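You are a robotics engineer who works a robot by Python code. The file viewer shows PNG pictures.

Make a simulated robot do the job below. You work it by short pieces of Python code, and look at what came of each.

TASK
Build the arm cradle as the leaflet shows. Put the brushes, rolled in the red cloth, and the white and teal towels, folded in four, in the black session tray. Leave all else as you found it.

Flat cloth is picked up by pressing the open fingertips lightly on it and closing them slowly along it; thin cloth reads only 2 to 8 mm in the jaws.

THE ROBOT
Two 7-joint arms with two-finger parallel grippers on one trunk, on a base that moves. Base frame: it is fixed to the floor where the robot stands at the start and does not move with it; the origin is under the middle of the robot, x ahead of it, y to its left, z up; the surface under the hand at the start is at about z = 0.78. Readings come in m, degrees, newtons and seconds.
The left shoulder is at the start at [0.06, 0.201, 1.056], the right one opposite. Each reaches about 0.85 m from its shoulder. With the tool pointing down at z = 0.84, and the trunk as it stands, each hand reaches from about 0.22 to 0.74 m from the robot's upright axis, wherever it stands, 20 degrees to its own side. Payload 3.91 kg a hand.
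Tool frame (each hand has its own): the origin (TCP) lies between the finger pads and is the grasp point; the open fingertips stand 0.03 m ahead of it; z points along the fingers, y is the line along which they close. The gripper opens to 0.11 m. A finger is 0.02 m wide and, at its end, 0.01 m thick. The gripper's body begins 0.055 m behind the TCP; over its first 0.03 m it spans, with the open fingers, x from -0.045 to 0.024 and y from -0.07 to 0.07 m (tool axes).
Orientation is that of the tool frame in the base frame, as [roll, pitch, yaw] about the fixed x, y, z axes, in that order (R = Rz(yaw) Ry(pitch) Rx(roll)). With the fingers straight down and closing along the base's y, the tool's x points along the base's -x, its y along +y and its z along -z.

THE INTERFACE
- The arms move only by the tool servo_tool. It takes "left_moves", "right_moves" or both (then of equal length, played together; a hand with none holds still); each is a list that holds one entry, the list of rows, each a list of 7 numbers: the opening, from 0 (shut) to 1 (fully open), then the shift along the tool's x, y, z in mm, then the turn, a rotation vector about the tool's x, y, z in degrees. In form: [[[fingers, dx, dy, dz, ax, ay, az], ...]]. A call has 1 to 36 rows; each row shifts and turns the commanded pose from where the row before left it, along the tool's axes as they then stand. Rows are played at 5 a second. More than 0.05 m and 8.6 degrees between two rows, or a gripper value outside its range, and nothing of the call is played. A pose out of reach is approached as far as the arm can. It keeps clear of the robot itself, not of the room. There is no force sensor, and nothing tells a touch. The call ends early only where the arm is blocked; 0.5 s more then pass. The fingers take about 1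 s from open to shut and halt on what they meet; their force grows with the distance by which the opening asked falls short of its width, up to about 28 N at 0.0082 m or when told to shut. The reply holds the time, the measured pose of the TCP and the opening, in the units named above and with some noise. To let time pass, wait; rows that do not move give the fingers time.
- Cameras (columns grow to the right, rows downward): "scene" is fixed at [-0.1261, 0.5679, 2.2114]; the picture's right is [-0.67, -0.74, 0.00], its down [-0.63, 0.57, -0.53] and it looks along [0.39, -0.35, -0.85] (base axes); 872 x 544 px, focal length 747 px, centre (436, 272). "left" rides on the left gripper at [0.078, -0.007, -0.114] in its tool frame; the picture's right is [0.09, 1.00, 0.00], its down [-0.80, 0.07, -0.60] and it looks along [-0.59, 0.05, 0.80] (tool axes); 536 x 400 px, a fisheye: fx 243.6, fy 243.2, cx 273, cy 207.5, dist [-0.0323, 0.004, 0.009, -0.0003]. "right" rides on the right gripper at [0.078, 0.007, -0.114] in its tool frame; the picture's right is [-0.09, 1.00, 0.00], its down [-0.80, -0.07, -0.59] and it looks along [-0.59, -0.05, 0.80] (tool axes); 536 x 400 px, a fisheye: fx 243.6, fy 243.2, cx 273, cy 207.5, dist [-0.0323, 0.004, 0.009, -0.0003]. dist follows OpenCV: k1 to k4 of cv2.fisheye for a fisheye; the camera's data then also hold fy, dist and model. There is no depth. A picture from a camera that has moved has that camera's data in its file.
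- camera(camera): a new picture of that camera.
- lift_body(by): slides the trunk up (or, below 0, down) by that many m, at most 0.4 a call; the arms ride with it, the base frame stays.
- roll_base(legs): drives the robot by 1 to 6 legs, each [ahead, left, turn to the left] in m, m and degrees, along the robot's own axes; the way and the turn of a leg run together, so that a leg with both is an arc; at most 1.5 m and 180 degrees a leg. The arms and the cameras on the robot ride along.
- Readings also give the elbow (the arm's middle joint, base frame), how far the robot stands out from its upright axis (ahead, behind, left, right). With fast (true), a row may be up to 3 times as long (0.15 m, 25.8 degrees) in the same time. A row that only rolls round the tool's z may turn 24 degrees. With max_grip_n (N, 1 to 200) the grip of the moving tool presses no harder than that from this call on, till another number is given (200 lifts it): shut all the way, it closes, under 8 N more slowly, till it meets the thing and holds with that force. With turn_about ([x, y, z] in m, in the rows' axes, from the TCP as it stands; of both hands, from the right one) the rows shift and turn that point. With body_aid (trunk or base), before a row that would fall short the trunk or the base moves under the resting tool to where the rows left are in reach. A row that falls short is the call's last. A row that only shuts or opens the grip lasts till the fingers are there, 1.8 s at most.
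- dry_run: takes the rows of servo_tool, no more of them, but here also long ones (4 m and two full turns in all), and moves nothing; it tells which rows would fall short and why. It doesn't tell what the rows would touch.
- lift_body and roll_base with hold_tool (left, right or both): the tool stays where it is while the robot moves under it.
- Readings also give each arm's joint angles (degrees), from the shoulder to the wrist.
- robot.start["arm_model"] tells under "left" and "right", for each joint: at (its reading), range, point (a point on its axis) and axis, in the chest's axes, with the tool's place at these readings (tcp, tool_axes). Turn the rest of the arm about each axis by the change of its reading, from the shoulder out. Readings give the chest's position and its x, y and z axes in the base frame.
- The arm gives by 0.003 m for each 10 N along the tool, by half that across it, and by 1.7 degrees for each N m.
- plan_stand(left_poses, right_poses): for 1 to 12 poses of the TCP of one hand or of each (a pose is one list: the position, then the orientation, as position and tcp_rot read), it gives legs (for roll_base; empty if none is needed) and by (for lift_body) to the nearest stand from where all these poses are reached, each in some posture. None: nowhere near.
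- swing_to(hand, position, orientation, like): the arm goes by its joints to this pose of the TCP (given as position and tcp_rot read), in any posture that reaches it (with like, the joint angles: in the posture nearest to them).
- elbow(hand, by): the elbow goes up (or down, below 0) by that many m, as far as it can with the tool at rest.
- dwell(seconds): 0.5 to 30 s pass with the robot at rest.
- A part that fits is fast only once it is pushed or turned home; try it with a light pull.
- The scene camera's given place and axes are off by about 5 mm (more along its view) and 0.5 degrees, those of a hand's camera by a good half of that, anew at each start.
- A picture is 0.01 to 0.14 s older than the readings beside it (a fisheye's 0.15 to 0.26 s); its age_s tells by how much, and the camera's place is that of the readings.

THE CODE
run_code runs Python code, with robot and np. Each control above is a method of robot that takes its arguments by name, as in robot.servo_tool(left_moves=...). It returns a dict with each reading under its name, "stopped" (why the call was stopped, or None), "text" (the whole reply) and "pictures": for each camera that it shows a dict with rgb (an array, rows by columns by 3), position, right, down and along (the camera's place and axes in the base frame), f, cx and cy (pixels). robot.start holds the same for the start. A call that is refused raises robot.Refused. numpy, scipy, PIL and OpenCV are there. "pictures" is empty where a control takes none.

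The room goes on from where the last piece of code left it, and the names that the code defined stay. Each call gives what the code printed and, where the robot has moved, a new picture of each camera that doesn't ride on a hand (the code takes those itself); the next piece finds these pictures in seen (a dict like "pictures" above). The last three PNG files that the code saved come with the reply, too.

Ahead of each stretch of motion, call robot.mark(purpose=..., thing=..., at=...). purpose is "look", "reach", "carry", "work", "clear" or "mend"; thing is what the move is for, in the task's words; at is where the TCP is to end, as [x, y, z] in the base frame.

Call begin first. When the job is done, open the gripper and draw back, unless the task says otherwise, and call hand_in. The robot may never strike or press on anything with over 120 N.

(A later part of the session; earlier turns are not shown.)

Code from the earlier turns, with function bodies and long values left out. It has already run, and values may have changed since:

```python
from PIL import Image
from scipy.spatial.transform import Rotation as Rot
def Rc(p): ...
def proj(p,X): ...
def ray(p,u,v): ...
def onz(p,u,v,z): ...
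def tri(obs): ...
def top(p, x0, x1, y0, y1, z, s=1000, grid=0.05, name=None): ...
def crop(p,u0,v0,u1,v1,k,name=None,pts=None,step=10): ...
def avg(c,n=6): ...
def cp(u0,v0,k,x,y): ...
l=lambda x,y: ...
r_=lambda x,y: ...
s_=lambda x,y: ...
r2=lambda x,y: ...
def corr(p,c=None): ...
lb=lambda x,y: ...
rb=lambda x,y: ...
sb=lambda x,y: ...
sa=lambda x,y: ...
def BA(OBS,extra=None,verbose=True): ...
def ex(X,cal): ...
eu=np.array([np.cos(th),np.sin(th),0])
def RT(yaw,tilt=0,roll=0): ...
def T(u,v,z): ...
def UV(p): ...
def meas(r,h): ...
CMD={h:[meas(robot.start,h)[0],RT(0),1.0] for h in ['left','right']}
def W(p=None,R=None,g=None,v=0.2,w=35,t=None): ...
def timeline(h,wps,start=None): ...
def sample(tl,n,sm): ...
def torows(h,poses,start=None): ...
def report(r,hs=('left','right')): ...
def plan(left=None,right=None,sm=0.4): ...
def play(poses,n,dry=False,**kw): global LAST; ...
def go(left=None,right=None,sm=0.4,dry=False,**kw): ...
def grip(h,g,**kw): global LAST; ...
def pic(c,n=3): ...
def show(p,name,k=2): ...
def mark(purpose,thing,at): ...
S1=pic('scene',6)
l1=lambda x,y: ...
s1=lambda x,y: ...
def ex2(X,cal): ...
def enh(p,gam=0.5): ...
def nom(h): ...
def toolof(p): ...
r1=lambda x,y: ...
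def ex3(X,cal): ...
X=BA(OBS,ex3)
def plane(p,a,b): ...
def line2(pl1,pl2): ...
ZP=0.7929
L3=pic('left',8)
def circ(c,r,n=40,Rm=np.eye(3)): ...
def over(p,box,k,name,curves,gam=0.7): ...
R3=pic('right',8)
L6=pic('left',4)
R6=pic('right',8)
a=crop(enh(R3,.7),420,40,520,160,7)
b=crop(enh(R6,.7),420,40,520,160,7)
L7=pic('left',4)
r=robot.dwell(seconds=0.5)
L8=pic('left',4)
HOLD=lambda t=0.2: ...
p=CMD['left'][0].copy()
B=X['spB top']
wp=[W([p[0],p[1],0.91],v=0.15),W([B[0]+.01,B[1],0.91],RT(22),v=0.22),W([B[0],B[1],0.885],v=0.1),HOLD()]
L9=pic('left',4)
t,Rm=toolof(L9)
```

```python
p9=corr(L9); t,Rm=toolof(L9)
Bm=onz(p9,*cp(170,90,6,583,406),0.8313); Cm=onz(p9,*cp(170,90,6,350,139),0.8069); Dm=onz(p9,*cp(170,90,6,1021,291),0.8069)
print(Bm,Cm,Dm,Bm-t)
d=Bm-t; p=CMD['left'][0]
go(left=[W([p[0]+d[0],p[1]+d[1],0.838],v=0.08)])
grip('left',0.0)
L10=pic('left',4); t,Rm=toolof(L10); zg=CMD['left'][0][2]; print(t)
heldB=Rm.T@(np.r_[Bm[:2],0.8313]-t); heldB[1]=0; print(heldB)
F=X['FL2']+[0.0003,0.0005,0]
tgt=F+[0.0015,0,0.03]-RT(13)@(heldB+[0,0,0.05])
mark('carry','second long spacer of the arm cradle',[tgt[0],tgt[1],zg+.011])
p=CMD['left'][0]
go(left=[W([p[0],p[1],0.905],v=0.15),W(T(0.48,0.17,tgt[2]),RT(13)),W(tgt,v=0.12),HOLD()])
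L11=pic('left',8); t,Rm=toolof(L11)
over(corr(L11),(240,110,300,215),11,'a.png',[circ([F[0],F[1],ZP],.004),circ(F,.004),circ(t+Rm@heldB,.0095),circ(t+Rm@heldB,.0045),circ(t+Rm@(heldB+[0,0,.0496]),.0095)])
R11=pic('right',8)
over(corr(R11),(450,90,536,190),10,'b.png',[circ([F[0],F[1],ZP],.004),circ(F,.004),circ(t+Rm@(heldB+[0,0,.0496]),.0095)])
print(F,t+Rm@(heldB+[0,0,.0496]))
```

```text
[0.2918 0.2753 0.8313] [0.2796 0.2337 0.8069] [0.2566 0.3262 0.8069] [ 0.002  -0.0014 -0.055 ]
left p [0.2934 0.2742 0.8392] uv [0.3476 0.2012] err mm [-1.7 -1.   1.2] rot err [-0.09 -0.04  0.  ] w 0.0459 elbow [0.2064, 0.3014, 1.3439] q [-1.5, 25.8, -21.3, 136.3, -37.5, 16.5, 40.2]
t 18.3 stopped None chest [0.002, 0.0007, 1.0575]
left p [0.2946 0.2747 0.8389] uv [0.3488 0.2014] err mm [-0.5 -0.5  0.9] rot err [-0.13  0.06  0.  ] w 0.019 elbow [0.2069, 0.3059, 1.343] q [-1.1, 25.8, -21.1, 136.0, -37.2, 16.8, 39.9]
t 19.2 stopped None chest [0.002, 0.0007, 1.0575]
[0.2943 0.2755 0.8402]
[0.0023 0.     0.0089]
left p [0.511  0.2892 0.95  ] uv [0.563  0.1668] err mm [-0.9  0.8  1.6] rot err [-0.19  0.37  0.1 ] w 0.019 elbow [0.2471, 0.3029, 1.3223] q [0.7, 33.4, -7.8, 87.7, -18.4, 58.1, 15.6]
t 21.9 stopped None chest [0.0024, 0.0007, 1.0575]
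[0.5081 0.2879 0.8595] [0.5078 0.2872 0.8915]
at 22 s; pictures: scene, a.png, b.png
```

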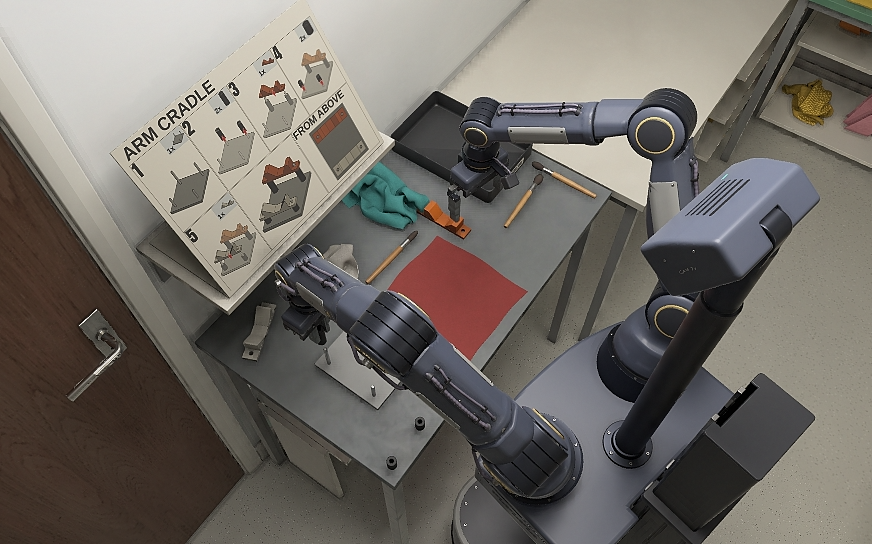

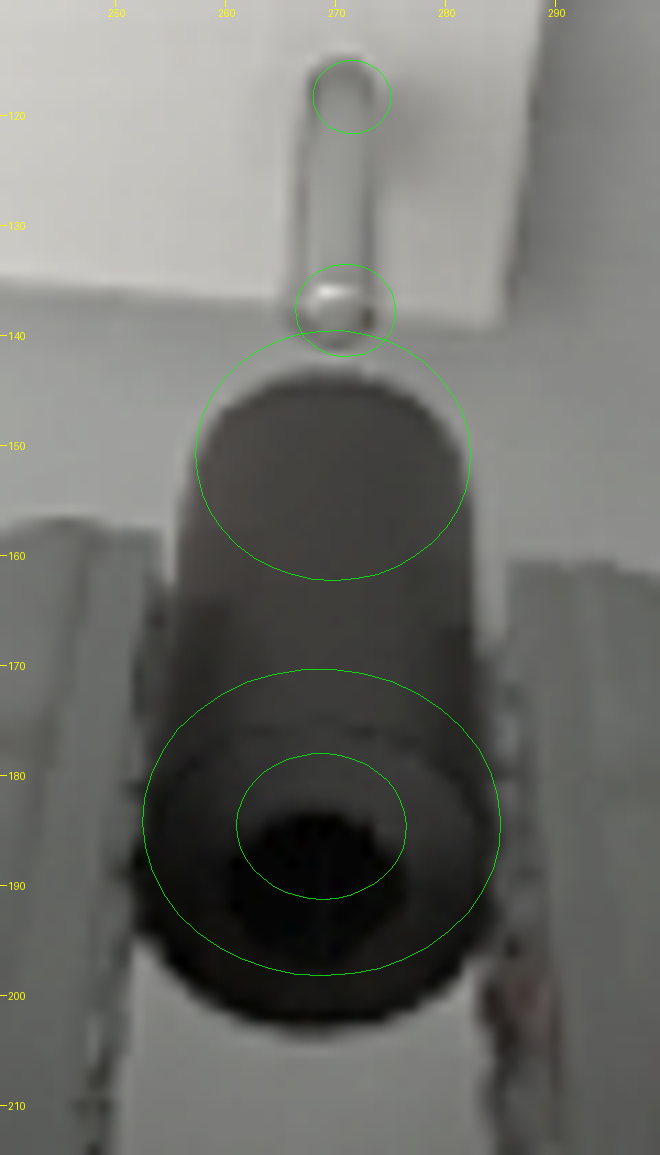

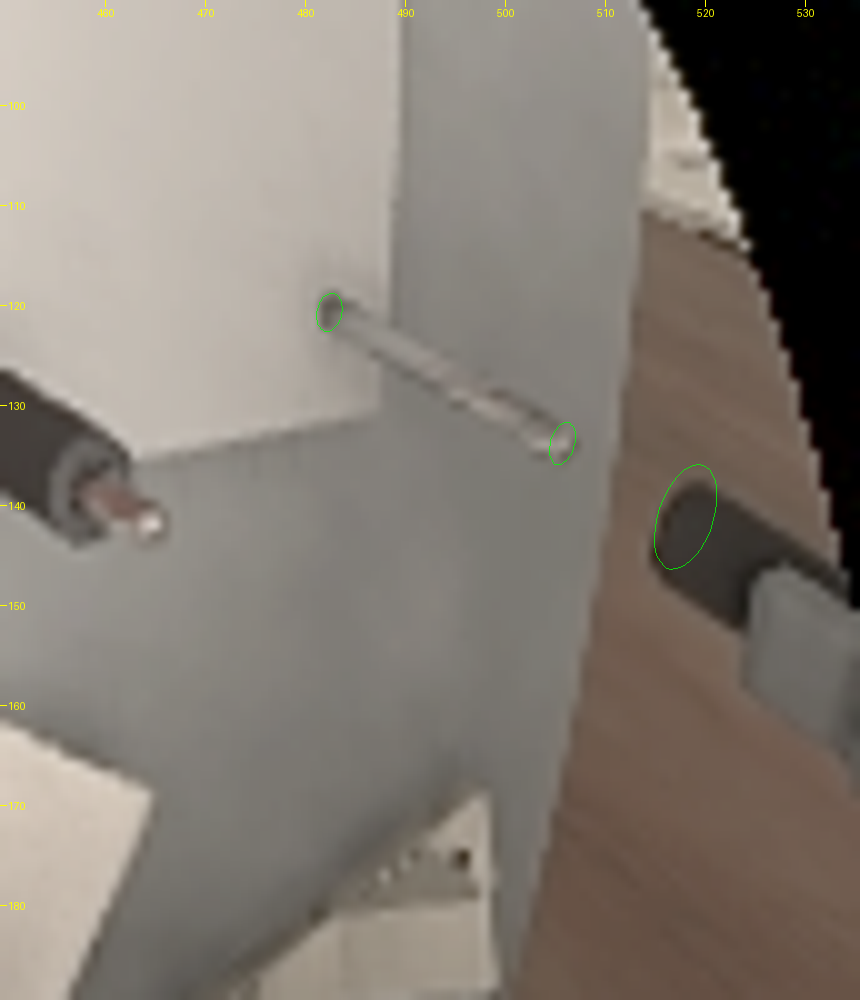

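```python
def ontool(p,u,v,zt):
    t,Rm=toolof(p); q=corr(p); o=Rm.T@(q['position']-t); d=Rm.T@ray(q,u,v); return o+d*(zt-o[2])/d[2]
heldB=ontool(L11,268.2,189.6,0.0085); print(heldB)
p11=corr(L11); t,Rm=toolof(L11)
pt=onz(p11,270.0,137.0,0.8595); pb=onz(p11,270.6,117.9,ZP); bot=t+Rm@(heldB+[0,0,.0496])
print(pt,pb,bot,Rm[:,2])
over(p11,(240,110,300,215),11,'a.png',[circ(pb,.004),circ(pt,.004),circ(t+Rm@heldB,.0095),circ(t+Rm@heldB,.0045),circ(bot,.0095)])
```

```text
[-0.0008 -0.0001  0.0085]
[0.5077 0.2869 0.8595] [0.5079 0.2868 0.7929] [0.5108 0.2878 0.8919] [-0.0054 -0.0029 -1.    ]
at 22 s; pictures: a.png
```

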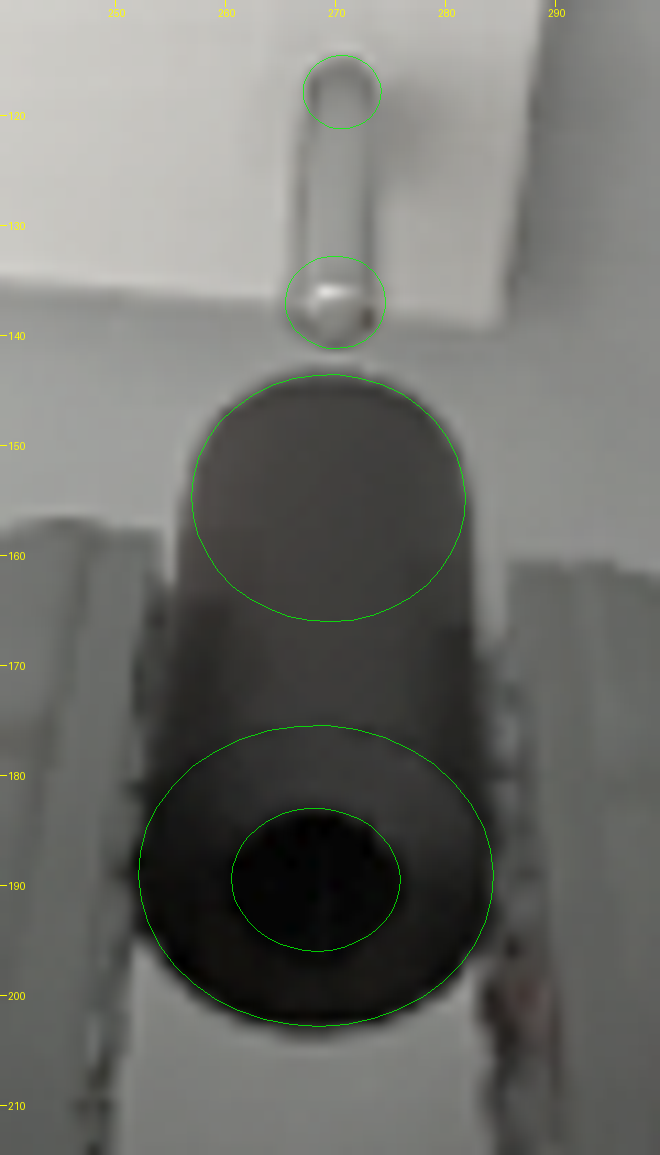

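```python
p=CMD['left'][0]+[-0.0029,-0.0009,0]
r=go(left=[W(p-[0,0,.02],v=0.08),W(p-[0,0,.039],v=0.03)])
e=r['left_position'][2]-CMD['left'][0][2]
if e<0.003:
    r=go(left=[W([p[0],p[1],0.857],v=0.08),W([p[0],p[1],0.8465],v=0.03)])
L12=pic('left',4); t,Rm=toolof(L12); print(t)
over(corr(L12),(230,135,310,235),8,'a.png',[circ(t+Rm@heldB,.0095),circ(t+Rm@(heldB+[0,0,.0496]),.0095)])
```

```text
left p [0.5066 0.2857 0.9106] uv [0.5579 0.1644] err mm [-2.4 -1.8  1.2] rot err [-0.07  0.29  0.2 ] w 0.019 elbow [0.2613, 0.3012, 1.3111] q [1.7, 36.7, -8.5, 90.3, -18.9, 52.0, 16.4]
t 24.2 stopped None chest [0.0012, 0.0003, 1.0567]
left p [0.5082 0.2868 0.8514] uv [0.5597 0.1651] err mm [-0.8 -0.7  4.9] rot err [-0.05  0.19  0.2 ] w 0.019 elbow [0.2891, 0.303, 1.2819] q [4.6, 43.1, -8.0, 91.2, -20.8, 44.3, 17.7]
t 25.9 stopped None chest [0.0022, -0.0002, 1.0551]
[0.5076 0.2872 0.8515]
at 26 s; pictures: scene, a.png
```

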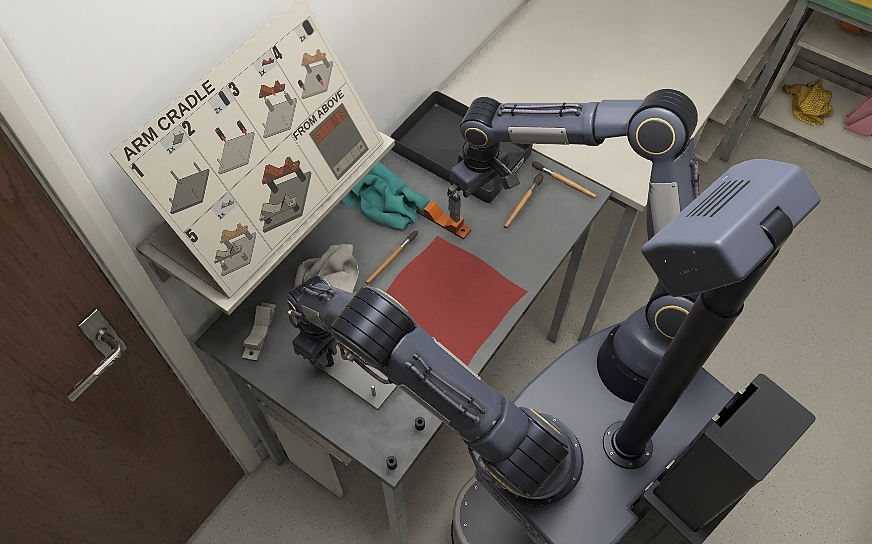

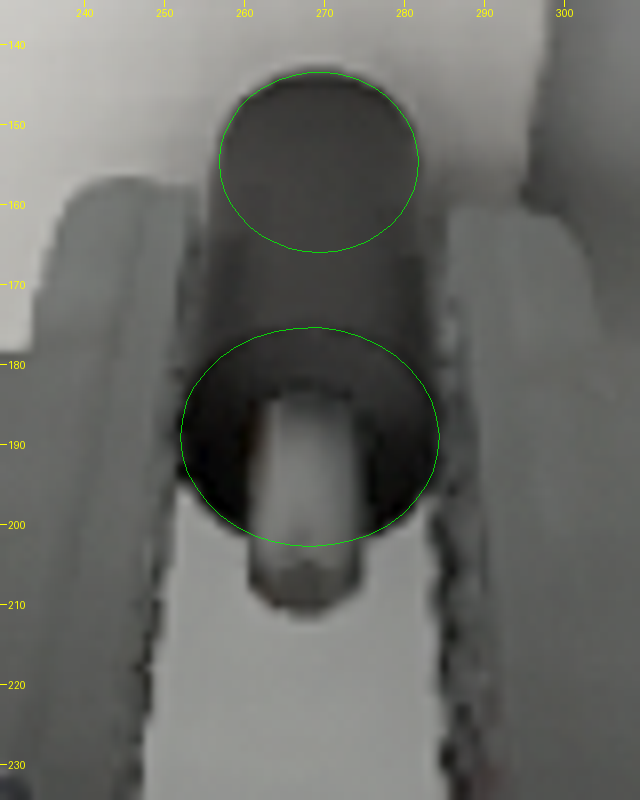

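```python
R12=pic('right',8); S12=pic('scene',6)
crop(R12,230,130,320,230,11,'a.png')
crop(S12,405,185,485,250,14,'b.png')
crop(L3,25,90,105,190,11,'c.png')
```

```text
at 26 s; pictures: a.png, b.png, c.png
```

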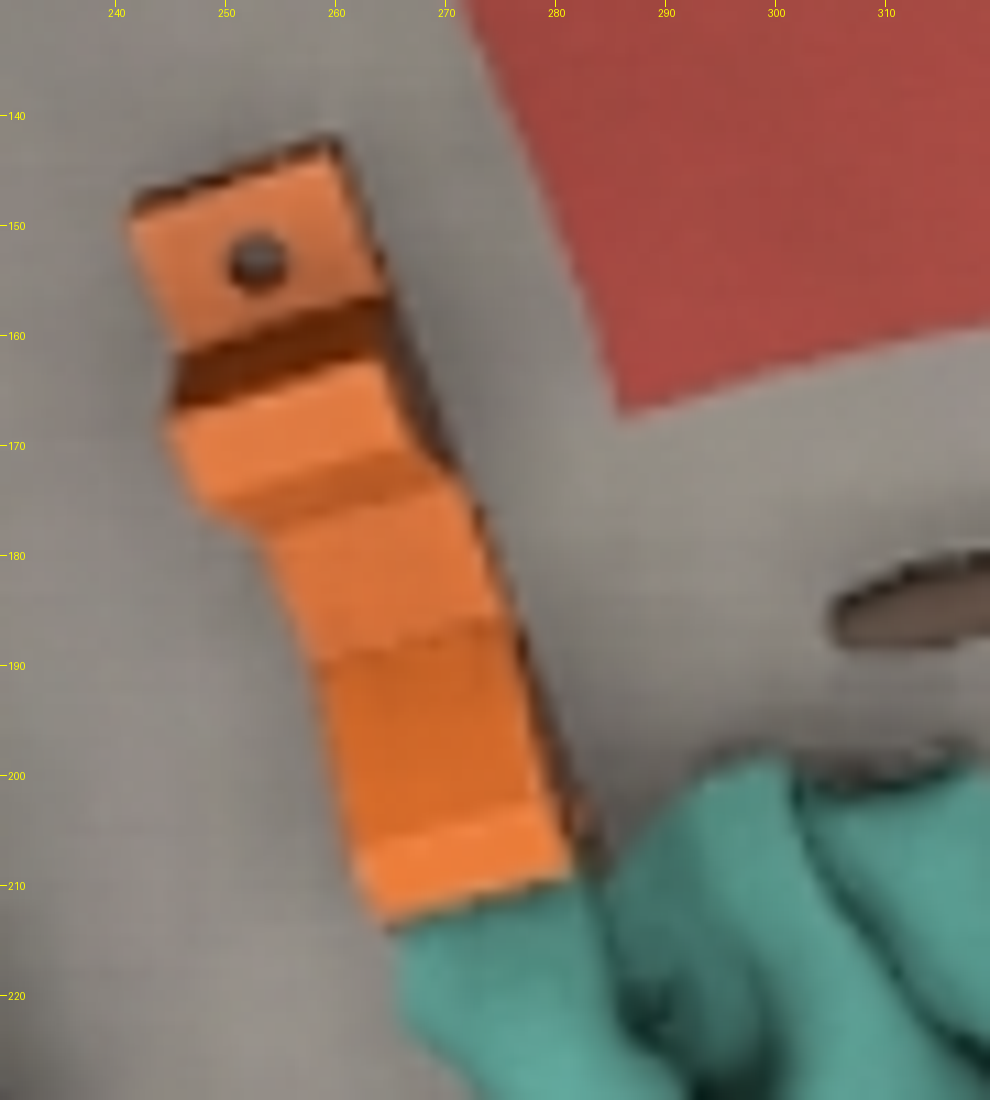

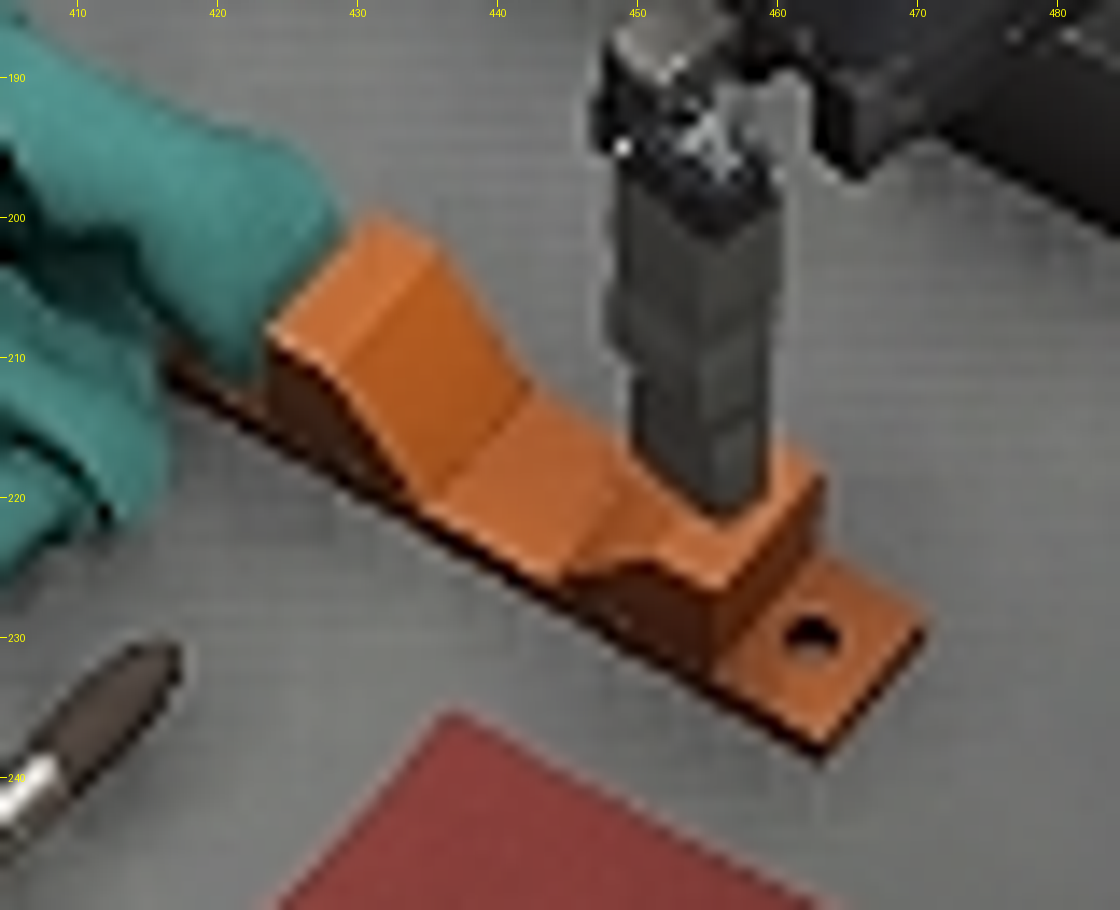

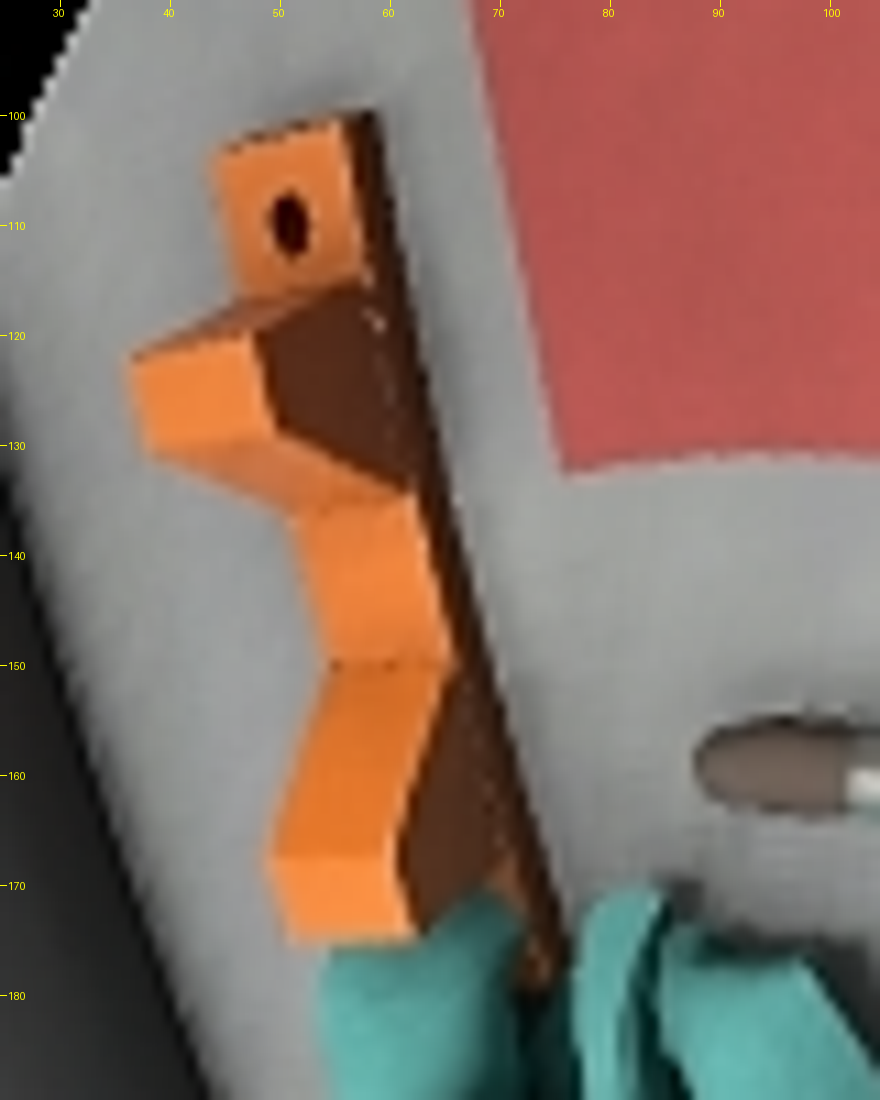

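```python
ra=lambda x,y:(corr(R12),)+cp(230,130,11,x,y)
sb2=lambda x,y:(corr(S12),)+cp(405,185,14,x,y)
lc=lambda x,y:(corr(L3),)+cp(25,90,11,x,y)
O={'hole':[ra(258,263),sb2(812,636),lc(290,224)],
'cR':[ra(122,222),sb2(930,617),lc(206,158)],'cL':[ra(328,153),sb2(820,743),lc(340,122)],
'h1oR':[ra(162,418),sb2(824,470),lc(122,363)],'h1oL':[ra(379,361),sb2(720,588),lc(250,331)],
'h1iL':[ra(412,448),sb2(645,556),lc(277,435)],
'v1L':[ra(461,480),sb2(558,578),lc(414,491)],'v2L':[ra(506,618),sb2(420,502),lc(454,660)],
'h2iL':[ra(545,796),sb2(335,370),lc(392,854)],'h2oL':[ra(577,876),sb2(266,326),lc(419,941)],'h2oR':[ra(381,926),sb2(376,210),lc(287,945)]}
OS={}
for k,o in O.items(): OS[k],e=tri(o); print(k,OS[k],UV(OS[k]),e)
for a,b in (('h1oL','h2oL'),('h1oR','h2oR'),('cL','v2L')): d=OS[b]-OS[a]; print(np.degrees(np.arctan2(d[1],d[0])),np.linalg.norm(d))
```

```text
hole [ 0.5698 -0.1532  0.7869] [ 0.5207 -0.2774  0.7869] [array([-0.2,  0.5]), array([-0.2,  0.1]), array([-0. , -0.6])]
cR [ 0.5605 -0.1713  0.7873] [ 0.5076 -0.293   0.7873] [array([0. , 0.3]), array([-0.3, -0.4]), array([ 0.3, -1. ])]
cL [ 0.5539 -0.1407  0.7862] [ 0.5081 -0.2617  0.7862] [array([0.1, 0.4]), array([-0.1, -0.2]), array([ 0.3, -0.7])]
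h1oR [ 0.5818 -0.1661  0.8111] [ 0.5295 -0.2927  0.8111] [array([0.1, 0.8]), array([-0.2, -0.3]), array([ 0.2, -1.3])]
h1oL [ 0.5752 -0.1358  0.8114] [ 0.5299 -0.2617  0.8114] [array([-0.4,  0.2]), array([-0.4,  0.1]), array([-0.2, -0.4])]
h1iL [ 0.5896 -0.1325  0.8101] [ 0.5447 -0.2617  0.8101] [array([-0.1,  0.1]), array([-0.4, -0.3]), array([ 0. , -0.8])]
v1L [ 0.6069 -0.1281  0.788 ] [ 0.5625 -0.2614  0.788 ] [array([-0.5,  0.1]), array([-0.7,  0.2]), array([-0.4, -0.5])]
v2L [ 0.6336 -0.1232  0.7866] [ 0.5896 -0.2626  0.7866] [array([-0.1,  0.6]), array([-0.1,  0.2]), array([-0. , -0.4])]
h2iL [ 0.6516 -0.1193  0.8096] [ 0.6081 -0.2628  0.8096] [array([-0.1,  0.6]), array([-0.4,  0.1]), array([-0.2, -0.9])]
h2oL [ 0.6654 -0.1158  0.8108] [ 0.6223 -0.2626  0.8108] [array([-0.3,  0.2]), array([-0.5,  0.2]), array([-0.4, -0.4])]
h2oR [ 0.6712 -0.1462  0.8122] [ 0.6211 -0.2934  0.8122] [array([0.1, 0.3]), array([-0.4, -0.3]), array([-0.1, -1. ])]
12.464214991214128 0.09236281614682924
12.565804102443792 0.09163806221148249
12.366898372166736 0.08150179722577638
at 26 s; pictures: none, as the robot has not moved
```

```python
p=CMD['left'][0].copy()
mark('clear','second long spacer of the arm cradle',[p[0],p[1],0.91])
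go(left=[W(p+[0,0,.003],g=0.42,t=0.6),HOLD(.2)],sm=0.2)
G=T(0.540,-0.2775,0.816); RO=RT(12.5,10)
wl=[W([p[0],p[1],0.905],v=0.15),W([Dm[0]+.02,Dm[1],0.905],RT(20),v=0.22),W([Dm[0]+.002,Dm[1],0.865],v=0.1),HOLD(.4)]
wr=[W(G-RO[:,2]*0.055,RO,0.55,v=0.15),HOLD(.4)]
go(left=wl,right=wr,dry=True)
mark('reach','orange saddle of the arm cradle',G)
go(left=wl,right=wr)
R13=pic('right',4)
crop(corr(R13),180,90,360,250,7,'a.png',list(OS.values()))
print(toolof(R13)[0])
```

```text
left p [0.5074 0.2888 0.8512] uv [0.5594 0.1673] err mm [-1.6  1.3  1.7] rot err [-0.31  0.03  0.1 ] w 0.0459 elbow [0.2915, 0.3046, 1.2773] q [4.9, 42.8, -7.7, 91.5, -20.6, 44.0, 17.2]
t 27.3 stopped None chest [0.002, 0.0008, 1.0548]
every row is in reach
left p [0.2575 0.3237 0.8662] uv [0.3237 0.2575] err mm [-1.1 -2.5  1.2] rot err [-0.09 -0.03  0.  ] w 0.0459 elbow [0.1381, 0.3268, 1.3582] q [9.9, 13.0, -21.3, 138.4, -34.1, 22.6, 20.5]
right p [ 0.5798 -0.153   0.8711] uv [ 0.5305 -0.2795] err mm [ 0.5 -2.   0.9] rot err [-0.01 -0.41  0.08] w 0.0609 elbow [0.3148, -0.2522, 1.2723] q [-5.5, 49.7, -0.3, 84.0, -28.5, 41.0, 11.9]
t 31.4 stopped None chest [0.0015, 0.0008, 1.0548]
[ 0.5788 -0.1515  0.8707]
at 31 s; pictures: scene, a.png
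```

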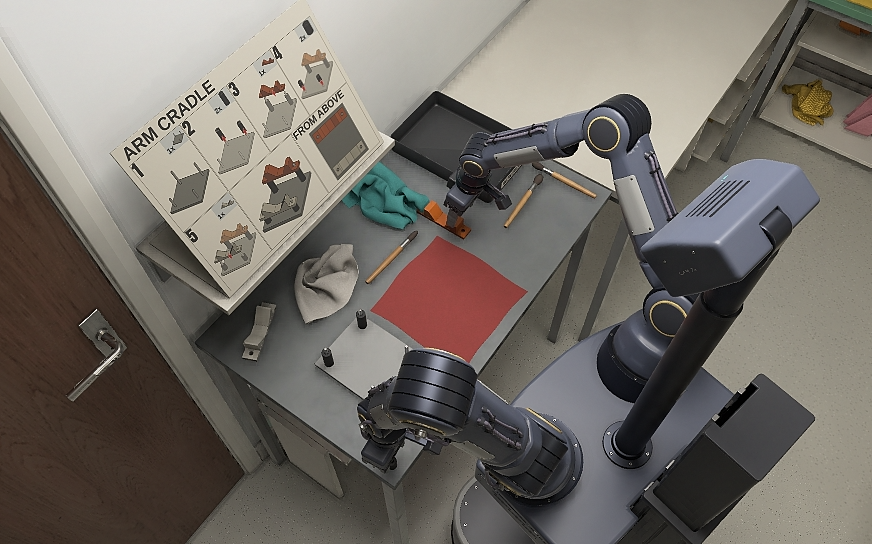

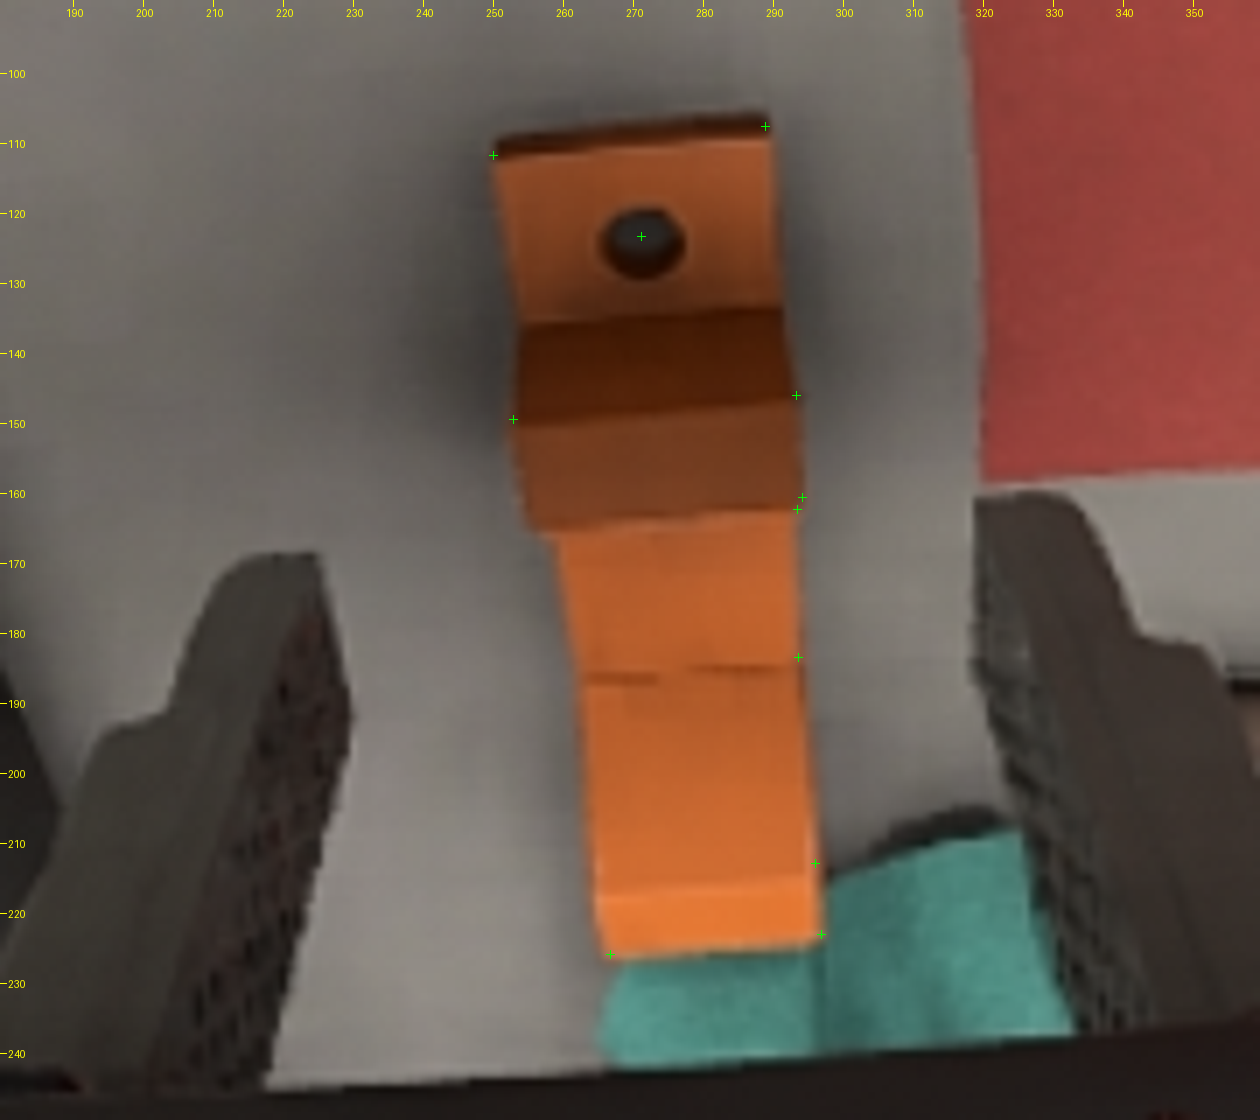

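```python
go(right=[W(G,v=0.08)])
grip('right',0.0)
R14=pic('right',4); print(toolof(R14)[0])
mark('carry','orange saddle of the arm cradle',T(0.558,0.078,0.877))
go(right=[W(G-eu*0.015+[0,0,.003],v=0.06),W(G-eu*0.05+[0,0,.008],v=0.1),W(G-eu*0.07+[0,0,.06],v=0.15),HOLD()])
R15=pic('right',4)
Image.fromarray(np.hstack([np.array(crop(enh(q,.7),215,110,335,250,6)) for q in (R14,R15)])).save('a.png')
```

```text
right p [ 0.5888 -0.1506  0.8158] uv [ 0.5398 -0.2792] err mm [ 0.2 -1.7 -0.2] rot err [-0.07 -0.12 -0.12] w 0.0609 elbow [0.3434, -0.2416, 1.235] q [-4.3, 57.1, -1.6, 81.1, -29.4, 36.2, 12.3]
t 32.8 stopped None chest [0.0017, 0.0008, 1.0548]
right p [ 0.5888 -0.1503  0.8156] uv [ 0.5399 -0.2789] err mm [ 0.2 -1.4 -0.4] rot err [-0.12  0.08 -0.12] w 0.0314 elbow [0.3434, -0.2416, 1.235] q [-4.3, 57.2, -1.6, 80.9, -29.3, 36.5, 12.3]
t 33.8 stopped None chest [0.0016, 0.0009, 1.0548]
[ 0.5876 -0.1507  0.8159]
right p [ 0.5206 -0.1651  0.8775] uv [ 0.4701 -0.278 ] err mm [ 0.2 -0.4  1.5] rot err [-0.12  0.08 -0.12] w 0.0313 elbow [0.2828, -0.2622, 1.3011] q [-7.0, 41.7, -3.2, 98.5, -29.6, 34.9, 14.3]
t 35.6 stopped None chest [0.002, 0.0012, 1.0539]
at 36 s; pictures: scene, a.png
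```

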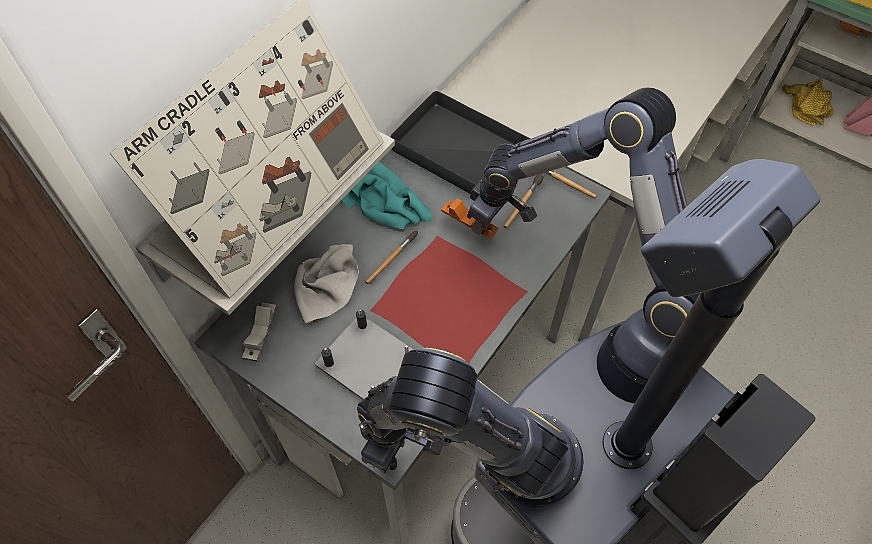

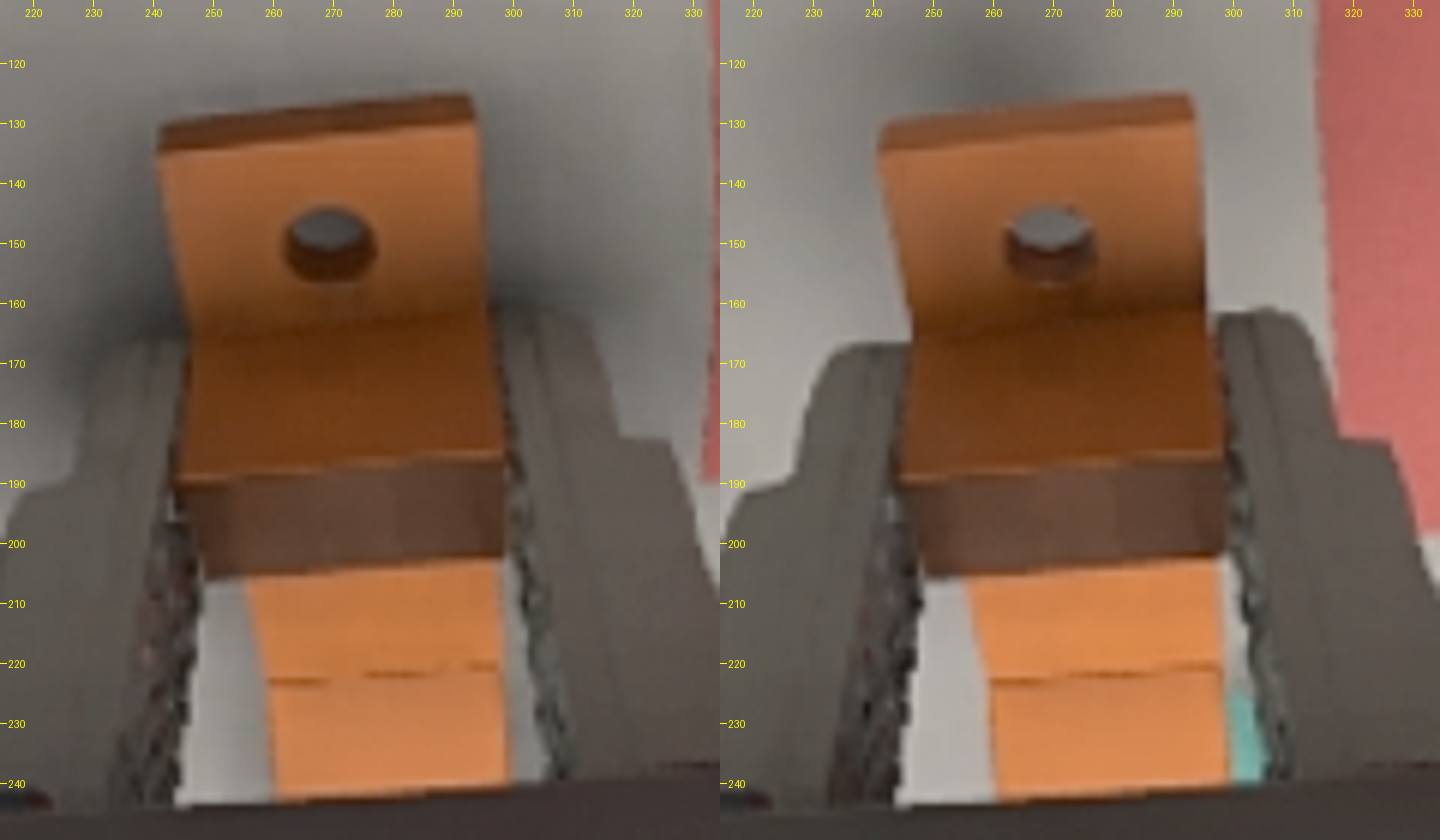

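```python
p14=corr(R14); t,Rm=toolof(R14)
c=lambda x,y:onz(p14,*cp(215,110,6,x,y),0.7877)
hole=c(330,245); n1,n2,f1,f2=c(158,155),c(478,124),c(270,683),c(499,664)
ax=(f1+f2)/2-(n1+n2)/2; print(np.linalg.norm(n1-n2),np.linalg.norm(f1-f2),np.degrees(np.arctan2(ax[1],ax[0])),np.linalg.norm(ax))
holeT=Rm.T@(hole-t); axT=Rm.T@(ax/np.linalg.norm(ax)); upT=Rm.T@[0,0,1]; print(holeT,axT,upT)
PFR=np.array([0.5301,0.1799,0.8595]); PFL=np.array([0.5078,0.2873,0.8595])
yaw=np.degrees(np.arctan2(*(PFL-PFR)[[1,0]])); print(yaw,np.linalg.norm(PFL-PFR))
RP=RT(yaw,10); tgt=PFR+[0,0,.028+.006]-RP@holeT; print(tgt,UV(tgt))
wr=[W(T(0.475,-0.13,0.925),RT(55,10),w=38),W(T(0.53,0.04,0.925),RT(95,10),w=38),W(tgt,RP,v=0.1),HOLD(.4)]
go(right=wr,dry=True)
```

```text
0.031720156350668396 0.03100565782969425 12.521301949424661 0.08079921538029211
[ 0.0228 -0.0004  0.0247] [-0.9854  0.0006  0.1705] [-0.1705 -0.0024 -0.9854]
101.72993692290214 0.10969070152022914
[0.5261 0.1976 0.9217] [0.557  0.0742 0.9217]
every row is in reach
at 36 s; pictures: scene
```

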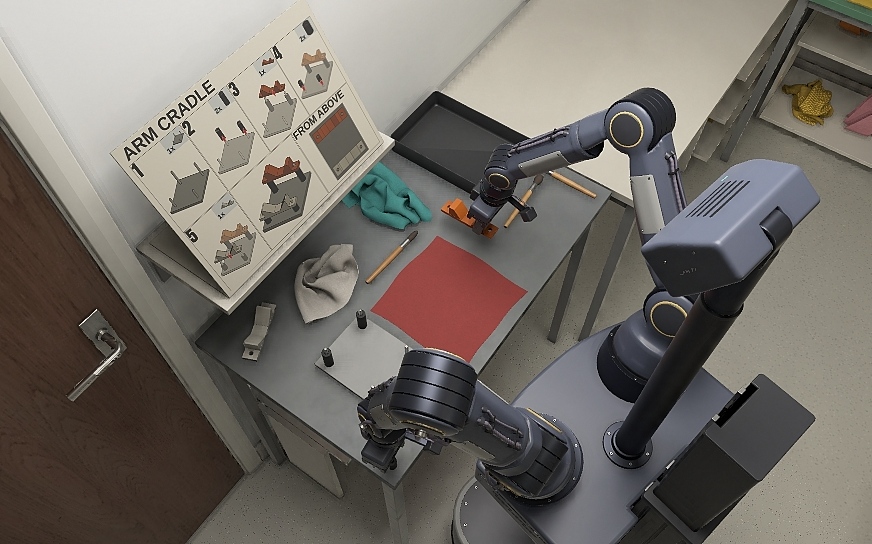

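```python
go(right=wr)
R16=pic('right',8); S16=pic('scene',6); L16=pic('left',6)
t,Rm=toolof(R16); print(t,Rot.from_matrix(Rm@RP.T).as_rotvec(degrees=True))
h1=t+Rm@holeT; h2=t+Rm@(holeT+axT*0.11); print(h1,h2)
over(corr(R16),(225,85,315,185),10,'a.png',[circ(PFR,.004),circ([PFR[0],PFR[1],ZP],.0095),circ([PFR[0],PFR[1],ZP+.0496],.0095),circ(h1,.0047)])
over(corr(S16),(300,270,400,380),10,'b.png',[circ(PFR,.004),circ(PFL,.004),circ(h1,.0047),circ(h2,.0047)])
show(L16,'l.png')
```

```text
right p [0.5264 0.1968 0.9218] uv [0.5572 0.0733] err mm [ 0.3 -0.8  0.1] rot err [-0.18 -0.14 -0.15] w 0.0313 elbow [0.3511, -0.0877, 1.1851] q [-28.1, 75.9, 26.7, 45.9, -34.8, 72.3, -49.9]
t 39.9 stopped None chest [0.0023, 0.0019, 1.0547]
[0.5275 0.1973 0.9221] [-0.2779 -0.0681 -0.1399]
[0.5315 0.1794 0.8939] [0.5093 0.2872 0.8938]
at 40 s; pictures: scene, a.png, b.png, l.png
```

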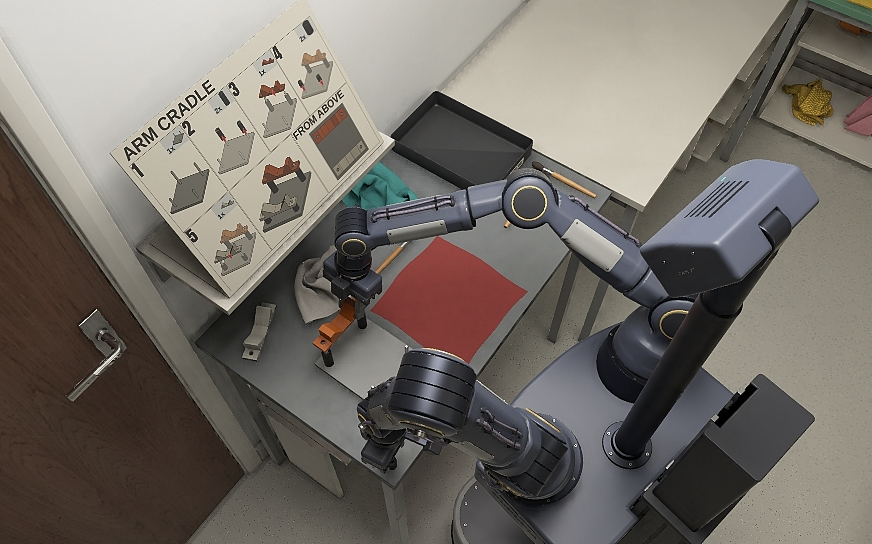

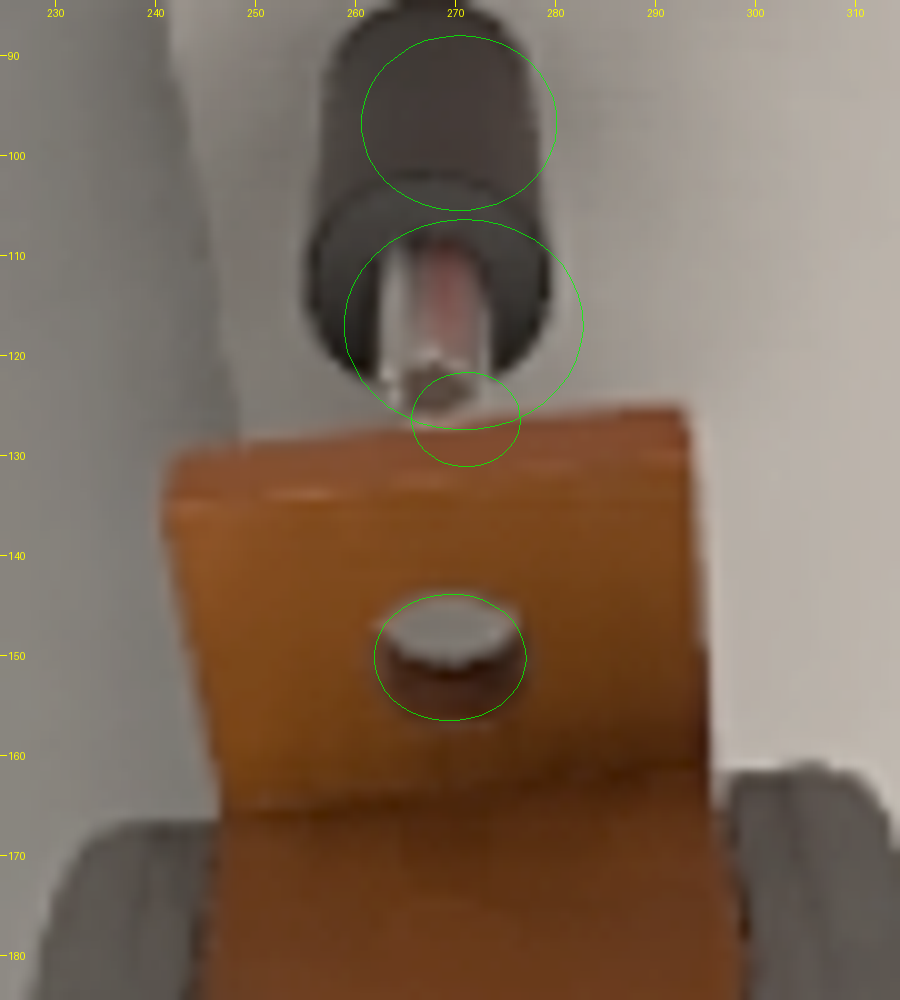

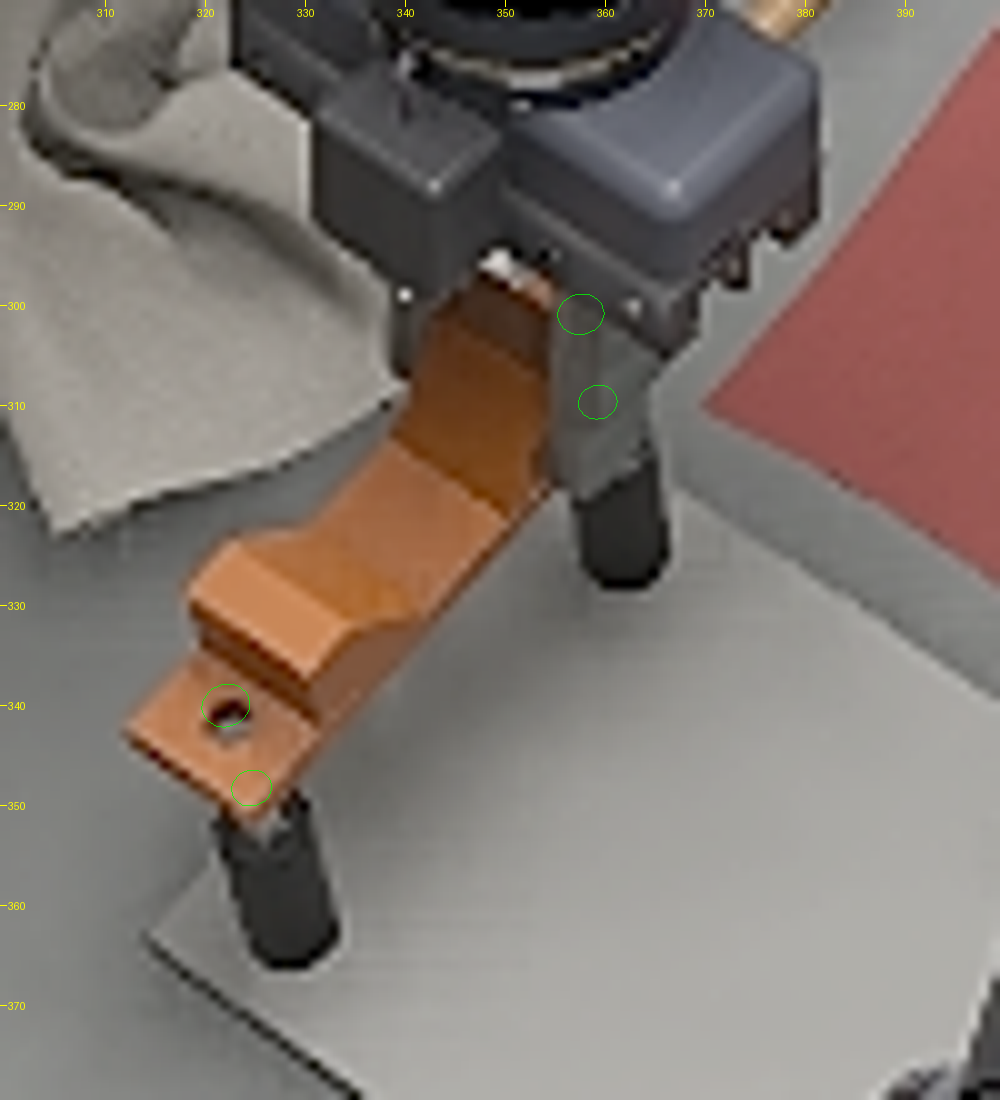

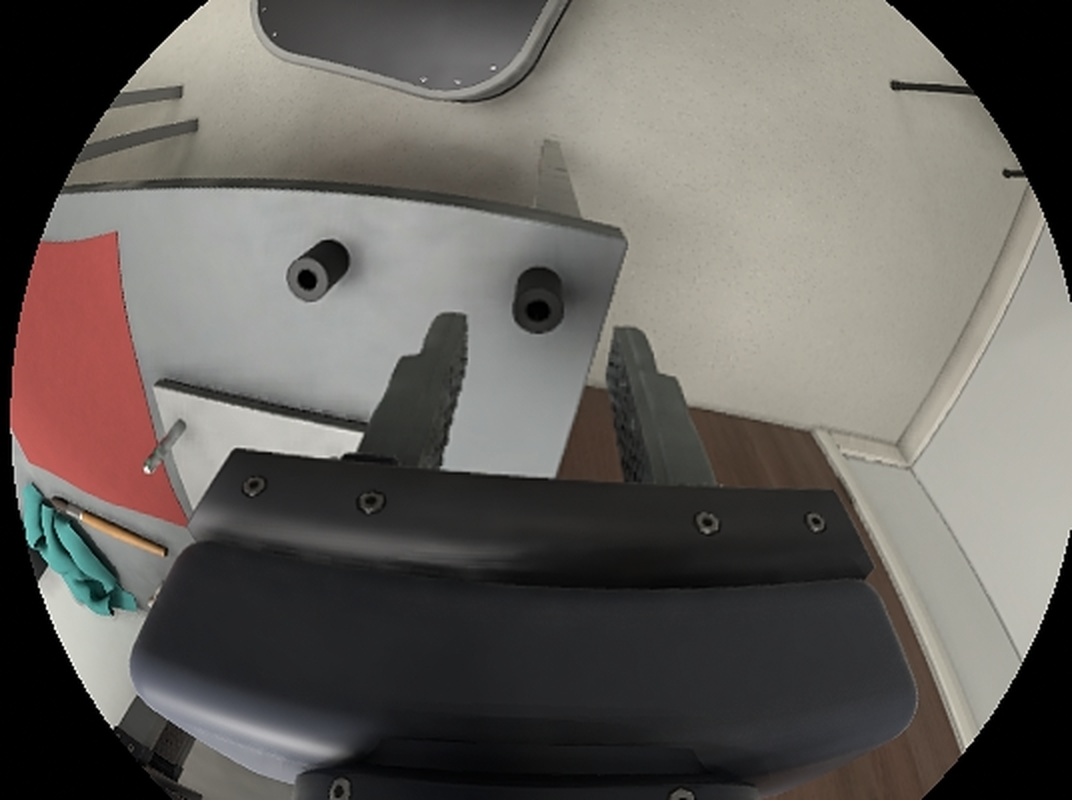

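```python
p16=corr(R16); s16=corr(S16)
pin1=onz(p16,267.9,123.0,0.8595); print('near: pin-hole',pin1-h1)
fh=onz(s16,322.4,341.3,0.8938); fp=onz(s16,*s1(630,797)[1:],0.8595); print('far: pin-hole',fp-fh,fh,fp)
crop(enh(p16,.8),200,40,500,260,5,'a.png')
Image.fromarray(np.hstack([np.array(crop(enh(q,.7),305,330,345,380,16)) for q in (S1,S16)])).save('b.png')
```

```text
near: pin-hole [ 0.0012 -0.0022 -0.0344]
far: pin-hole [ 0.0012 -0.0008 -0.0343] [0.5067 0.2885 0.8938] [0.5079 0.2877 0.8595]
at 40 s; pictures: a.png, b.png
```

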